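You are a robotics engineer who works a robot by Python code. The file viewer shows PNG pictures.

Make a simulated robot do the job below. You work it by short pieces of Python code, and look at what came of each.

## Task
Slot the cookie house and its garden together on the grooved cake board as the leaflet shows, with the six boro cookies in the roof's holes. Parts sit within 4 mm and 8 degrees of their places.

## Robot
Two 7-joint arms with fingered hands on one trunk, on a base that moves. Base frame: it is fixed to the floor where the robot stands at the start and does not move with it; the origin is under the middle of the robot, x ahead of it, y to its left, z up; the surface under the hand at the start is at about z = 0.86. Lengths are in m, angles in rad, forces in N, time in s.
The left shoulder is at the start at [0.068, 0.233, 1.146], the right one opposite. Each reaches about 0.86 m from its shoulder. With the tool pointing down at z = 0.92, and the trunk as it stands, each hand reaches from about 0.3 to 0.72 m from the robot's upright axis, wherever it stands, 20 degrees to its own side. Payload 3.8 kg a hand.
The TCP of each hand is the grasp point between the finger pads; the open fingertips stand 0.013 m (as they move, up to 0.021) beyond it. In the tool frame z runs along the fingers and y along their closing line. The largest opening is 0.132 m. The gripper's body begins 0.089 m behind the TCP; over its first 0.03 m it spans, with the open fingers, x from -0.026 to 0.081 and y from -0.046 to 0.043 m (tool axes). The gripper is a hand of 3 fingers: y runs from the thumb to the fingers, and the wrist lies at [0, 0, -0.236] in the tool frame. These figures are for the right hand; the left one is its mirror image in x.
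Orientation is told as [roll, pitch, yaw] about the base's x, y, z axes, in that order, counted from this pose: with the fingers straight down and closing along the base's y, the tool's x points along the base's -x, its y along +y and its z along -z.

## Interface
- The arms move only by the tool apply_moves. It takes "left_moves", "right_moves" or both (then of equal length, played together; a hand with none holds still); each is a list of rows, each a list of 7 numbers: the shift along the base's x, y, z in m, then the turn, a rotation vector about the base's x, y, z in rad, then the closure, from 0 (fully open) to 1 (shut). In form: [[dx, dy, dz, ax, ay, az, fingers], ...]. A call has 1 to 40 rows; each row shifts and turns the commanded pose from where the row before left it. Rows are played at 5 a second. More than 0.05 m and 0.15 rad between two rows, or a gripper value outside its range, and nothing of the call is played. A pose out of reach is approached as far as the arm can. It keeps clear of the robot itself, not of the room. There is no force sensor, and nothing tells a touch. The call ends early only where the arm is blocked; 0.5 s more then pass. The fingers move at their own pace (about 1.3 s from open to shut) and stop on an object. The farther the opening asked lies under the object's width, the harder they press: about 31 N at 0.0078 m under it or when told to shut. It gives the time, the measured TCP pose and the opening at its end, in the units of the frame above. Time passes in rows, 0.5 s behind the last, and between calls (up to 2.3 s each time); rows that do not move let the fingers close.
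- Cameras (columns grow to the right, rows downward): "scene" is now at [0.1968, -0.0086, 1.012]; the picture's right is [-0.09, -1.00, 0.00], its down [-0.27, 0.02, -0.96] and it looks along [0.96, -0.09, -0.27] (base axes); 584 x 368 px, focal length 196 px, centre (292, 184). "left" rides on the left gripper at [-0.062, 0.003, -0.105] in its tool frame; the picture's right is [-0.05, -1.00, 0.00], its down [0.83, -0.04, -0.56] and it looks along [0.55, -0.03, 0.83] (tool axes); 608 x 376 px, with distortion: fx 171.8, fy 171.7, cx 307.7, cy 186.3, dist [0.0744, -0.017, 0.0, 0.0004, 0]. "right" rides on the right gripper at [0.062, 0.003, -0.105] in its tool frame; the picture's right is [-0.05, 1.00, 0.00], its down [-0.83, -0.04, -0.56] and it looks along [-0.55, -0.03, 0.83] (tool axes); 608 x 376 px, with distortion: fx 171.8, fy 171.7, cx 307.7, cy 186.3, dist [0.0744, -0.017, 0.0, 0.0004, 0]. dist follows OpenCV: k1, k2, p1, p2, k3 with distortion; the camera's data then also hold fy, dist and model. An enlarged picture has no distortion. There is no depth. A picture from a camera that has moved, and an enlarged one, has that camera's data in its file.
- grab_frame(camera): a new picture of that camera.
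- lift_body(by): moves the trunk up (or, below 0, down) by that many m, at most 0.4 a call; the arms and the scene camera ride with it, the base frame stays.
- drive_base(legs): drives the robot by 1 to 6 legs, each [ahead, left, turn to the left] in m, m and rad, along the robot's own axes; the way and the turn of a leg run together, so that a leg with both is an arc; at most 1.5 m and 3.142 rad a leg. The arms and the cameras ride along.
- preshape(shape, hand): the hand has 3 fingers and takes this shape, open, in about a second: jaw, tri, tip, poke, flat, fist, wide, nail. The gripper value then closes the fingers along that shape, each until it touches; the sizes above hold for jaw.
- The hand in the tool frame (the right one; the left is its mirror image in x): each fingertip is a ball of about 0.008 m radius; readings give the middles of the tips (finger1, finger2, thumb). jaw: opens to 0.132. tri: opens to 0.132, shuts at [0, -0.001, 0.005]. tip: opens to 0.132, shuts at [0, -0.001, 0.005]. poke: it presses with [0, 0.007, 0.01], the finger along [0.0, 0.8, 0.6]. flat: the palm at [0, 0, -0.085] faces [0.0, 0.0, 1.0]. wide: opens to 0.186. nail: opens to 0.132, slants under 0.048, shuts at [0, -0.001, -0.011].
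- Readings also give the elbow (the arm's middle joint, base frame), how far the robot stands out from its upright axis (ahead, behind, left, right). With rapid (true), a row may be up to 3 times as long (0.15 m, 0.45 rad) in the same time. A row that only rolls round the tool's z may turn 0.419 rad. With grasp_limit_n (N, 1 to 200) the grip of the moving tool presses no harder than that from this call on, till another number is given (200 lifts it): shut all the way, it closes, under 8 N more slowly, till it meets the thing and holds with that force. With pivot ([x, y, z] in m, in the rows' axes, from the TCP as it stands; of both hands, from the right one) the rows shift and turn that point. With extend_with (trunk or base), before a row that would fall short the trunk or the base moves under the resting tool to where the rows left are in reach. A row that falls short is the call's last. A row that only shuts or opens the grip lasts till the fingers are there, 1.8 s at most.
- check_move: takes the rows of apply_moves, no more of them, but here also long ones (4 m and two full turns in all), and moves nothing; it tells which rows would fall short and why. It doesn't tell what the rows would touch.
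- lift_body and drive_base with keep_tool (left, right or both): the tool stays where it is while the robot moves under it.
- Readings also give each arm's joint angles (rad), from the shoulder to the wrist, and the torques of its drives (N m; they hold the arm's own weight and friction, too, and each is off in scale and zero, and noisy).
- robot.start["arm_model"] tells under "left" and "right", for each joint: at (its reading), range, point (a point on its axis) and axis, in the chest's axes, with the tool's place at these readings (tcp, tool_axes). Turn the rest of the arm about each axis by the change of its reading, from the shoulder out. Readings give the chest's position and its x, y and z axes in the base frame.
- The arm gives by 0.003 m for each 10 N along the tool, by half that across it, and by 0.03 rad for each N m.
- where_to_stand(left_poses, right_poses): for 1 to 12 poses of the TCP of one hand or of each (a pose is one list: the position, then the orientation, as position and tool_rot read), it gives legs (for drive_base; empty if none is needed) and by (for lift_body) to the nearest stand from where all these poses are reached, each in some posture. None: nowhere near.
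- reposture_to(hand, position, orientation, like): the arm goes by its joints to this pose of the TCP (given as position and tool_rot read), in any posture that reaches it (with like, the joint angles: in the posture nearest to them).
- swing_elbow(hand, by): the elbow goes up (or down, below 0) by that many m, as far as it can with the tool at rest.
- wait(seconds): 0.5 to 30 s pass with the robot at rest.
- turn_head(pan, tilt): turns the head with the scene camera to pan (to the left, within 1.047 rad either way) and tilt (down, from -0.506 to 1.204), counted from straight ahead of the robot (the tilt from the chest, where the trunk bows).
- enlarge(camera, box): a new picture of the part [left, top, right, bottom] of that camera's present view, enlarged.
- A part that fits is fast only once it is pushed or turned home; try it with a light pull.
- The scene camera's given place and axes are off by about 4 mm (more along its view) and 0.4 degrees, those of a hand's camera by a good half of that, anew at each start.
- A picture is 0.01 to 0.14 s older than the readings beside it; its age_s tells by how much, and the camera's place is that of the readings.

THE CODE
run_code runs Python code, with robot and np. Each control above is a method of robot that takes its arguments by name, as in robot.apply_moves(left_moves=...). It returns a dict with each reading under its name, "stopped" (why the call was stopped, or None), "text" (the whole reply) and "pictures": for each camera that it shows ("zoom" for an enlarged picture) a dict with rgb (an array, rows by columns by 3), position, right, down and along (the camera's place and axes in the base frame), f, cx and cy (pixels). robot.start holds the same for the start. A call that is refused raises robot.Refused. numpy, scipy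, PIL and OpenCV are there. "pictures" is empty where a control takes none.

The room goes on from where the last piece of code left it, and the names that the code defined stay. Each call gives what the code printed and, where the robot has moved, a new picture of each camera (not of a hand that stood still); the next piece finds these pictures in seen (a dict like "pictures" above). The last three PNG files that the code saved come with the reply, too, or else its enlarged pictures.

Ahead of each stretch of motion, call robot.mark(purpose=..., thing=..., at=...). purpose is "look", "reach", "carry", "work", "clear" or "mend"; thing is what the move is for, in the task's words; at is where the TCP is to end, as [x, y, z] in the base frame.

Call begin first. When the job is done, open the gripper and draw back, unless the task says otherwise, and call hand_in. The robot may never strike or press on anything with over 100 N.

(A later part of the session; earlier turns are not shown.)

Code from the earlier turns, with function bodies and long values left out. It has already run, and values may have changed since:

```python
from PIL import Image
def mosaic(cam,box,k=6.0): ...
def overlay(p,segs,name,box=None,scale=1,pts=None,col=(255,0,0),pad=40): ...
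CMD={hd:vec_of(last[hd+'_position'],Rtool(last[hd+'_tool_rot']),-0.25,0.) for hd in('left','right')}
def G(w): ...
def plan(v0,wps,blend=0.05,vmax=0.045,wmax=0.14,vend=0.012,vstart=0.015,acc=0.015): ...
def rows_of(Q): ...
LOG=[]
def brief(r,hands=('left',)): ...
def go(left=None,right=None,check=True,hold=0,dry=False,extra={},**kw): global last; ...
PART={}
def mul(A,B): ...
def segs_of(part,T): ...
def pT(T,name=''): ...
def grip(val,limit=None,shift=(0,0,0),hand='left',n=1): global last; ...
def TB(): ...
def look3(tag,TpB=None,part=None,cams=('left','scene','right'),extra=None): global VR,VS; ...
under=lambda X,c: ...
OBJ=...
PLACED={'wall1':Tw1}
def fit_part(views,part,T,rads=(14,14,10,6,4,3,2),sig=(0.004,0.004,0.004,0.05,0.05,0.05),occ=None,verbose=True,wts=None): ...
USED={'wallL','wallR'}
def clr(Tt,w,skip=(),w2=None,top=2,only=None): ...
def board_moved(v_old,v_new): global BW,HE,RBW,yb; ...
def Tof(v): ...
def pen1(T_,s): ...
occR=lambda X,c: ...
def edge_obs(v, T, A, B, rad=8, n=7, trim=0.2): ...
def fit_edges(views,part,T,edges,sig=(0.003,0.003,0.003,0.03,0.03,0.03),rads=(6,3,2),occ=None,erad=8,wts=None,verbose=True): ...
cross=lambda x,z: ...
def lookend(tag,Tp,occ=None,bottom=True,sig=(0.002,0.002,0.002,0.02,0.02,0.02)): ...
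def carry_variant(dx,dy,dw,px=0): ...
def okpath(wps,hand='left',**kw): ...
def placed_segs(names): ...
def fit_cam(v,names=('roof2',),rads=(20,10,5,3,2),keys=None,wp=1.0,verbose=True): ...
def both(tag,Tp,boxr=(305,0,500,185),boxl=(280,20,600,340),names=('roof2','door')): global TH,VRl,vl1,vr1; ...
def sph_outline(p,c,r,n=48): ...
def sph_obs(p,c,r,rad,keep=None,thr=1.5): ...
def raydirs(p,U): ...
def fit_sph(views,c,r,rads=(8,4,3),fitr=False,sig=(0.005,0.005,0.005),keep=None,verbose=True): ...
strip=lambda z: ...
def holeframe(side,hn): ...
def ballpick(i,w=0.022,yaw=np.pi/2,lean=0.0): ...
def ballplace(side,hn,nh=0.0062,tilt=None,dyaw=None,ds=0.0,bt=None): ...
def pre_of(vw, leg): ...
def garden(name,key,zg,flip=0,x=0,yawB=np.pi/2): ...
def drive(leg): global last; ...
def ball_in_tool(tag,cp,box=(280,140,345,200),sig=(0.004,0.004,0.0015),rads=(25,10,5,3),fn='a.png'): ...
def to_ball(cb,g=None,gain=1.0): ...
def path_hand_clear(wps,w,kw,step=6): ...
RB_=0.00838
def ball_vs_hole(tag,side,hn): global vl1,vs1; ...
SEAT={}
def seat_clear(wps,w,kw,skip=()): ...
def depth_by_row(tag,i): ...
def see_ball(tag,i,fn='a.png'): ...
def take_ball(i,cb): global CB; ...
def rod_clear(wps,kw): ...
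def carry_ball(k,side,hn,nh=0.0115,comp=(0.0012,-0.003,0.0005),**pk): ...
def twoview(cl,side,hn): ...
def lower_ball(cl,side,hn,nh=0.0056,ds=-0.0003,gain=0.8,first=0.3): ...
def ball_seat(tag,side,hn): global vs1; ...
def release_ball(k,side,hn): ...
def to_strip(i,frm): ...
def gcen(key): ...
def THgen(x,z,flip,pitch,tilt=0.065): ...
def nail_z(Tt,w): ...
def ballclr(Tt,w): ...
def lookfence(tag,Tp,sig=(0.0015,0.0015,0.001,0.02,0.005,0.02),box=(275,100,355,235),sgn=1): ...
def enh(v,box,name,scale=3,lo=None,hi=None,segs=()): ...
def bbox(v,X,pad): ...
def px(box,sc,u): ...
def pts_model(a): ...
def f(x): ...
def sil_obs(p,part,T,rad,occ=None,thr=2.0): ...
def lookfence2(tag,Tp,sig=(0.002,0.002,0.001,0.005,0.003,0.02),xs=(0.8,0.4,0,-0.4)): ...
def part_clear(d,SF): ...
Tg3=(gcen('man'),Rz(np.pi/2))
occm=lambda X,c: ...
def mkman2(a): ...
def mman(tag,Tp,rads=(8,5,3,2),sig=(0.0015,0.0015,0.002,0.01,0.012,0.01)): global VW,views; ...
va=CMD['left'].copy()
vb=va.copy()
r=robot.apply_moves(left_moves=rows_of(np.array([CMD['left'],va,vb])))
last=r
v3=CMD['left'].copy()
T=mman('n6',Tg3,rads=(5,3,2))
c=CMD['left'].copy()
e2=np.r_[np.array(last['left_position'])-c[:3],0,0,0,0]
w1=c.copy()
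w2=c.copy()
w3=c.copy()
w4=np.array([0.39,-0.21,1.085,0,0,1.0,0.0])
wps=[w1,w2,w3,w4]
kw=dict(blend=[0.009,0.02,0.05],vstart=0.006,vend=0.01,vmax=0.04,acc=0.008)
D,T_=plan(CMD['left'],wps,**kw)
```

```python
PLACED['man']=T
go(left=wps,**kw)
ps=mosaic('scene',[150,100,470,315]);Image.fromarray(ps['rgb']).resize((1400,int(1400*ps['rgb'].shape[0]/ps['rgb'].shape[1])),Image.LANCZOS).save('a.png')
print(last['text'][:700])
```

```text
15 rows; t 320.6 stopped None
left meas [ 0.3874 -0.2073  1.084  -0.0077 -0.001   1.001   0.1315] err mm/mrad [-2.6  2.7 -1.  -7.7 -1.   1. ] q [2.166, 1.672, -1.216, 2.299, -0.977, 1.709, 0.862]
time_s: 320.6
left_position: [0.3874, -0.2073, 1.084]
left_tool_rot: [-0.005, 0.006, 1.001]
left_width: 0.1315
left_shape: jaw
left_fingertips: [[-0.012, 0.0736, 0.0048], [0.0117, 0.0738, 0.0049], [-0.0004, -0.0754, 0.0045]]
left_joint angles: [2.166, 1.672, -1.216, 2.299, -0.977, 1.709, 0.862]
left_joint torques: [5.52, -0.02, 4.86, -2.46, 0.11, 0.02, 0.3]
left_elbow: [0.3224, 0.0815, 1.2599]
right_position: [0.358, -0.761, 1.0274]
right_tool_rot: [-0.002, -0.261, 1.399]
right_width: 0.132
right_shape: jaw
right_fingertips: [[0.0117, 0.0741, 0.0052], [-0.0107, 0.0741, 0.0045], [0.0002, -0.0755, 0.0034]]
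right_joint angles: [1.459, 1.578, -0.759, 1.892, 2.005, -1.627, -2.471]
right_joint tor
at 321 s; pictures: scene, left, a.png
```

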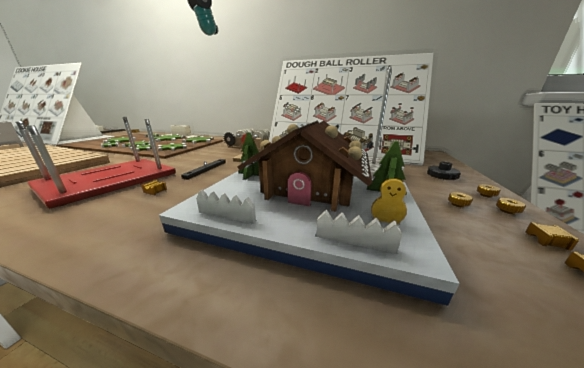

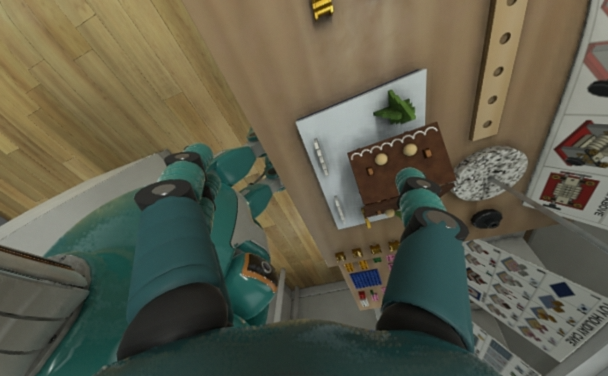

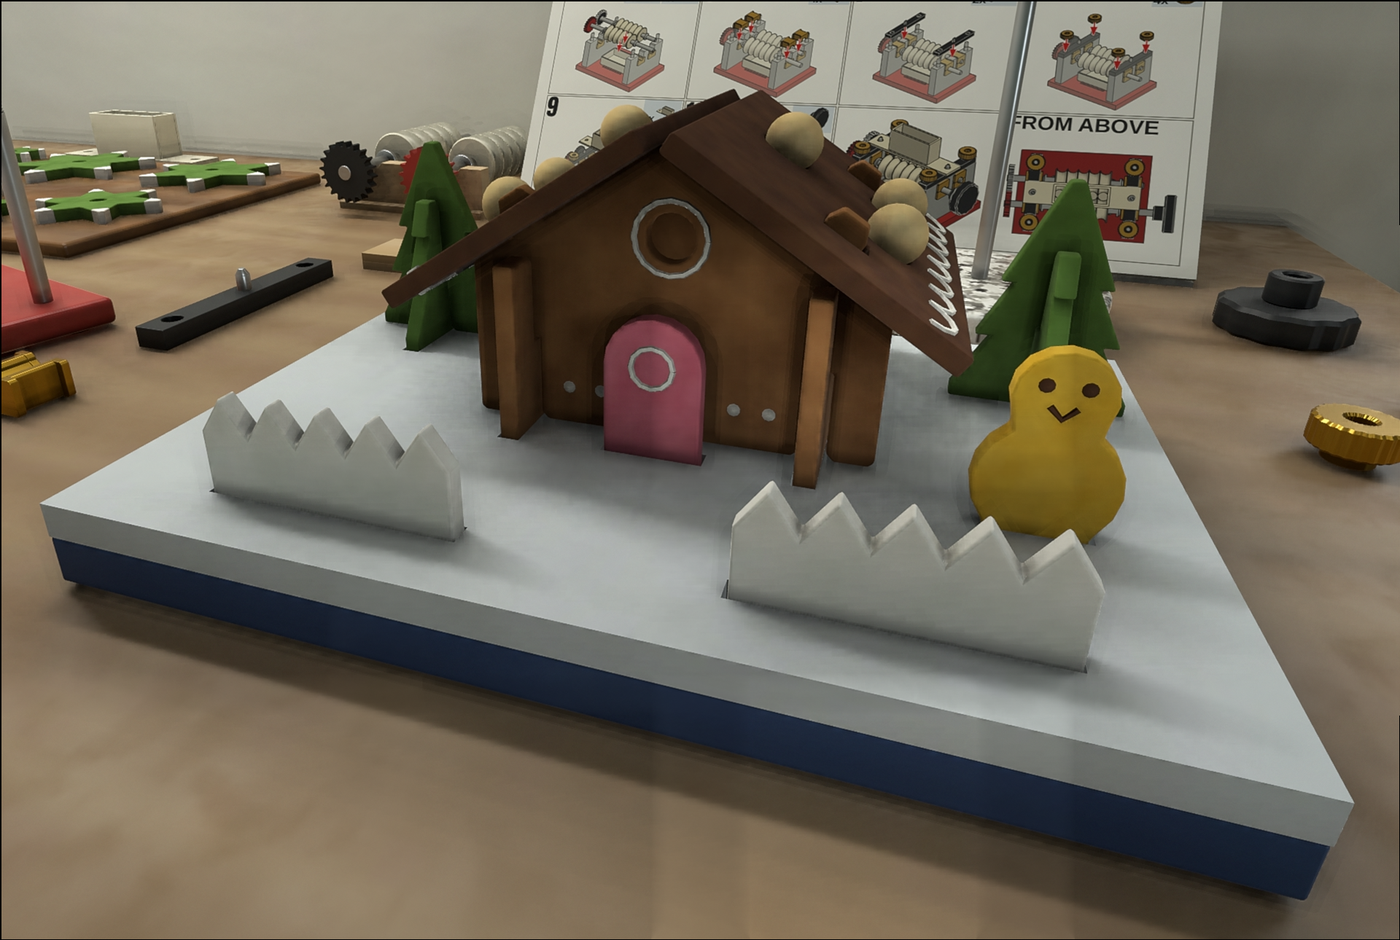

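```python
XA=np.vstack([np.vstack(segs_of(PART[OBJ[n][0]],PLACED[n])) for n in PLACED]+[np.array(c)[None]+[0,0,0.012] for c in SEAT.values()])
VW=look3('fin',extra=XA);views=list(VW.values())
for n in ('fence1','fence2','man'):
    T=fit_part([VW['scene'],VW['right']],PART[OBJ[n][0]],PLACED[n],rads=(4,3,2),occ=under,sig=np.array((0.001,0.001,0.001,0.01,0.01,0.015))*0.5,verbose=False);pT(T,n)
for n in PLACED: pT(PLACED[n],n)
def circ(v,c):
    d=np.array(c)-v['position'];d/=np.linalg.norm(d);a=np.cross(d,[0,0,1.]);a/=np.linalg.norm(a);b=np.cross(d,a)
    return np.array([c+RB_*(a*np.cos(t)+b*np.sin(t)) for t in np.linspace(0,2*np.pi,33)])
for cam,fn in (('scene','a.png'),('right','b.png'),('left','c.png')):
    v=VW[cam];sg=[circ(v,np.array(c)) for c in SEAT.values()]
    for n in PLACED:
        if n in('roof1','roof2','man','fence1','fence2','door') or n.startswith('tree'): sg+=segs_of(PART[OBJ[n][0]],PLACED[n])
    overlay(v,sg,fn,box='auto',pad=30,scale=None)
```

```text
board fit: med 0.099 inl 296 / 304
left cam shift mm [ 0.56 -3.9   0.59]
board fit: med 0.026 inl 289 / 292
scene cam shift mm [-0.29 -1.04 -0.17]
board fit: med 0.042 inl 136 / 136
right cam shift mm [-0.74 -0.91  0.4 ]
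fence1 pos mm [-78.17  67.53  -9.85] rpy mrad [   3.    -2.2 1576. ]
fence2 pos mm [-77.77 -68.52  -9.59] rpy mrad [ -14.7    1.4 1577. ]
man pos mm [-29.82 -99.57 -10.48] rpy mrad [   1.3   -3.3 1579.5]
wall1 pos mm [30.13 43.22 -9.97] rpy mrad [  -2.1    1.1 3140.3]
wall2 pos mm [ 29.73 -42.64 -10.  ] rpy mrad [ 0.6 -0.3 -1.4]
gable1 pos mm [69.66  0.23  0.04] rpy mrad [  -0.6    1.7 1566.1]
gable2 pos mm [-9.51  0.12  0.  ] rpy mrad [    3.8    -0.3 -1571.1]
door pos mm [-22.89   0.09  -9.83] rpy mrad [   11.8    -4.5 -1550.5]
treeA1 pos mm [  50.23 -107.09   -9.8 ] rpy mrad [ 3.3 -1.6  3.4]
treeA2 pos mm [ 50.58 106.97  -9.82] rpy mrad [ 0.4 -2.4 10.1]
treeB2 pos mm [ 50.11 107.05   0.19] rpy mrad [   1.9    1.  1565.7]
treeB1 pos mm [  49.7  -106.92    0.08] rpy mrad [  -0.8   -1.4 1550.6]
roof2 pos mm [ 30.28 -77.01  40.81] rpy mrad [-999.1    1.8   10.8]
roof1 pos mm [29.45 76.7  40.5 ] rpy mrad [994.2  -0.4  10.8]
fence1 pos mm [-78.24  67.54  -9.78] rpy mrad [   4.3   -2.5 1576.7]
fence2 pos mm [-78.08 -68.46  -9.69] rpy mrad [  -0.4   -0.1 1578.1]
man pos mm [-29.83 -99.68 -10.23] rpy mrad [   1.5    0.3 1576.5]
at 321 s; pictures: a.png, b.png, c.png
```

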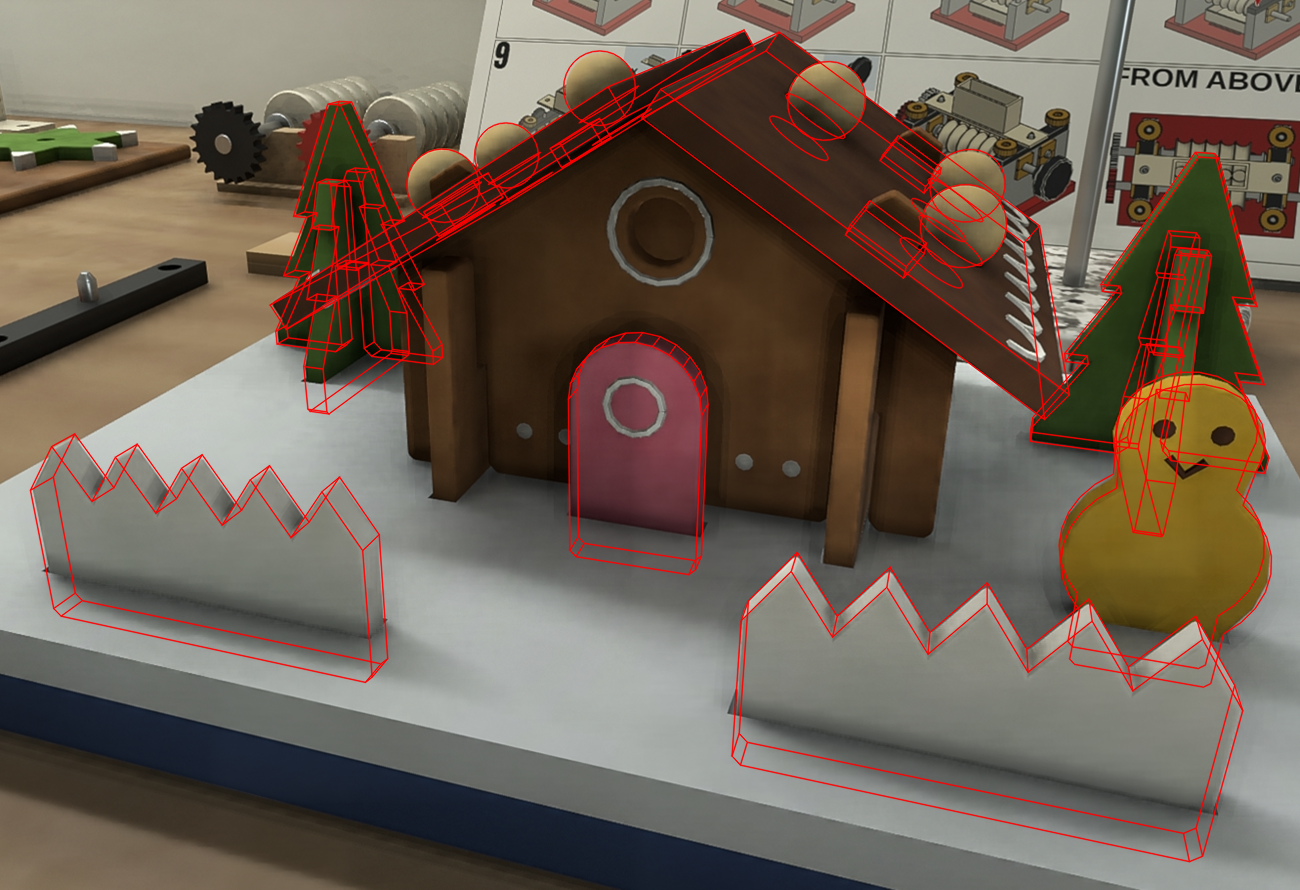

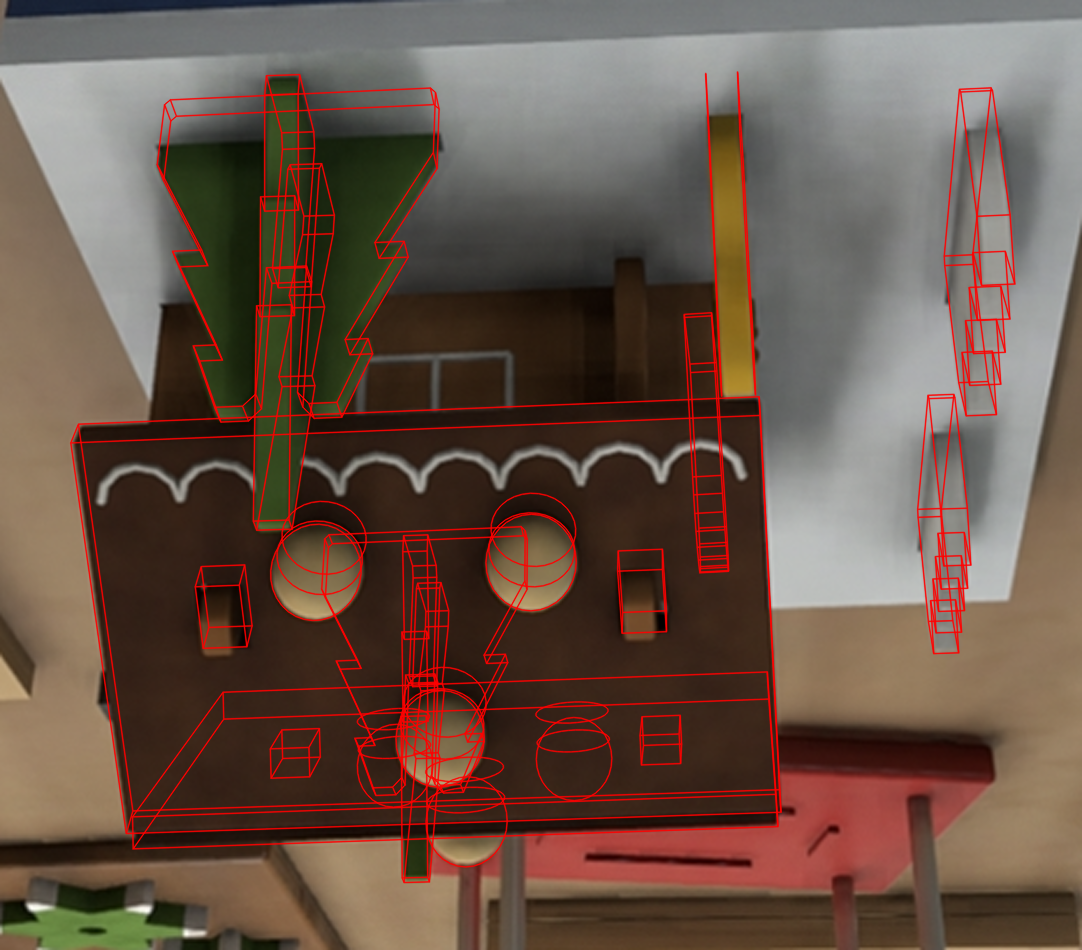

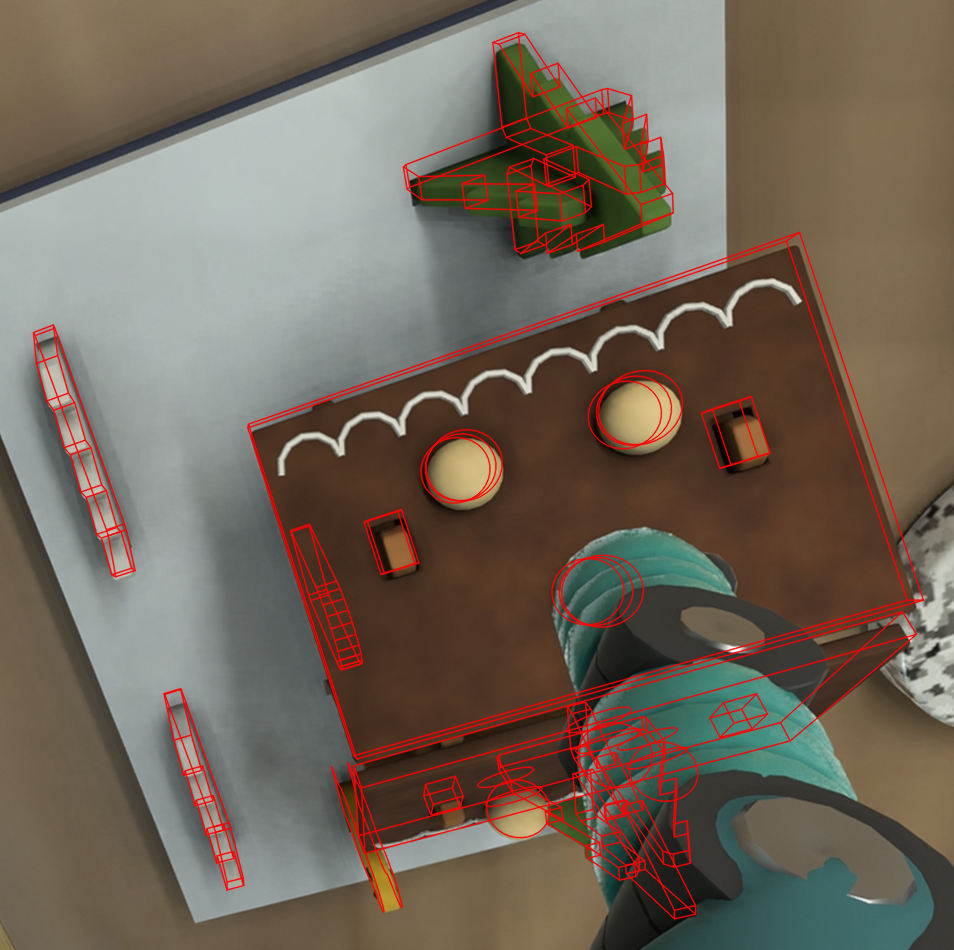

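Request:
hand_in()

```text
Handed in.
```

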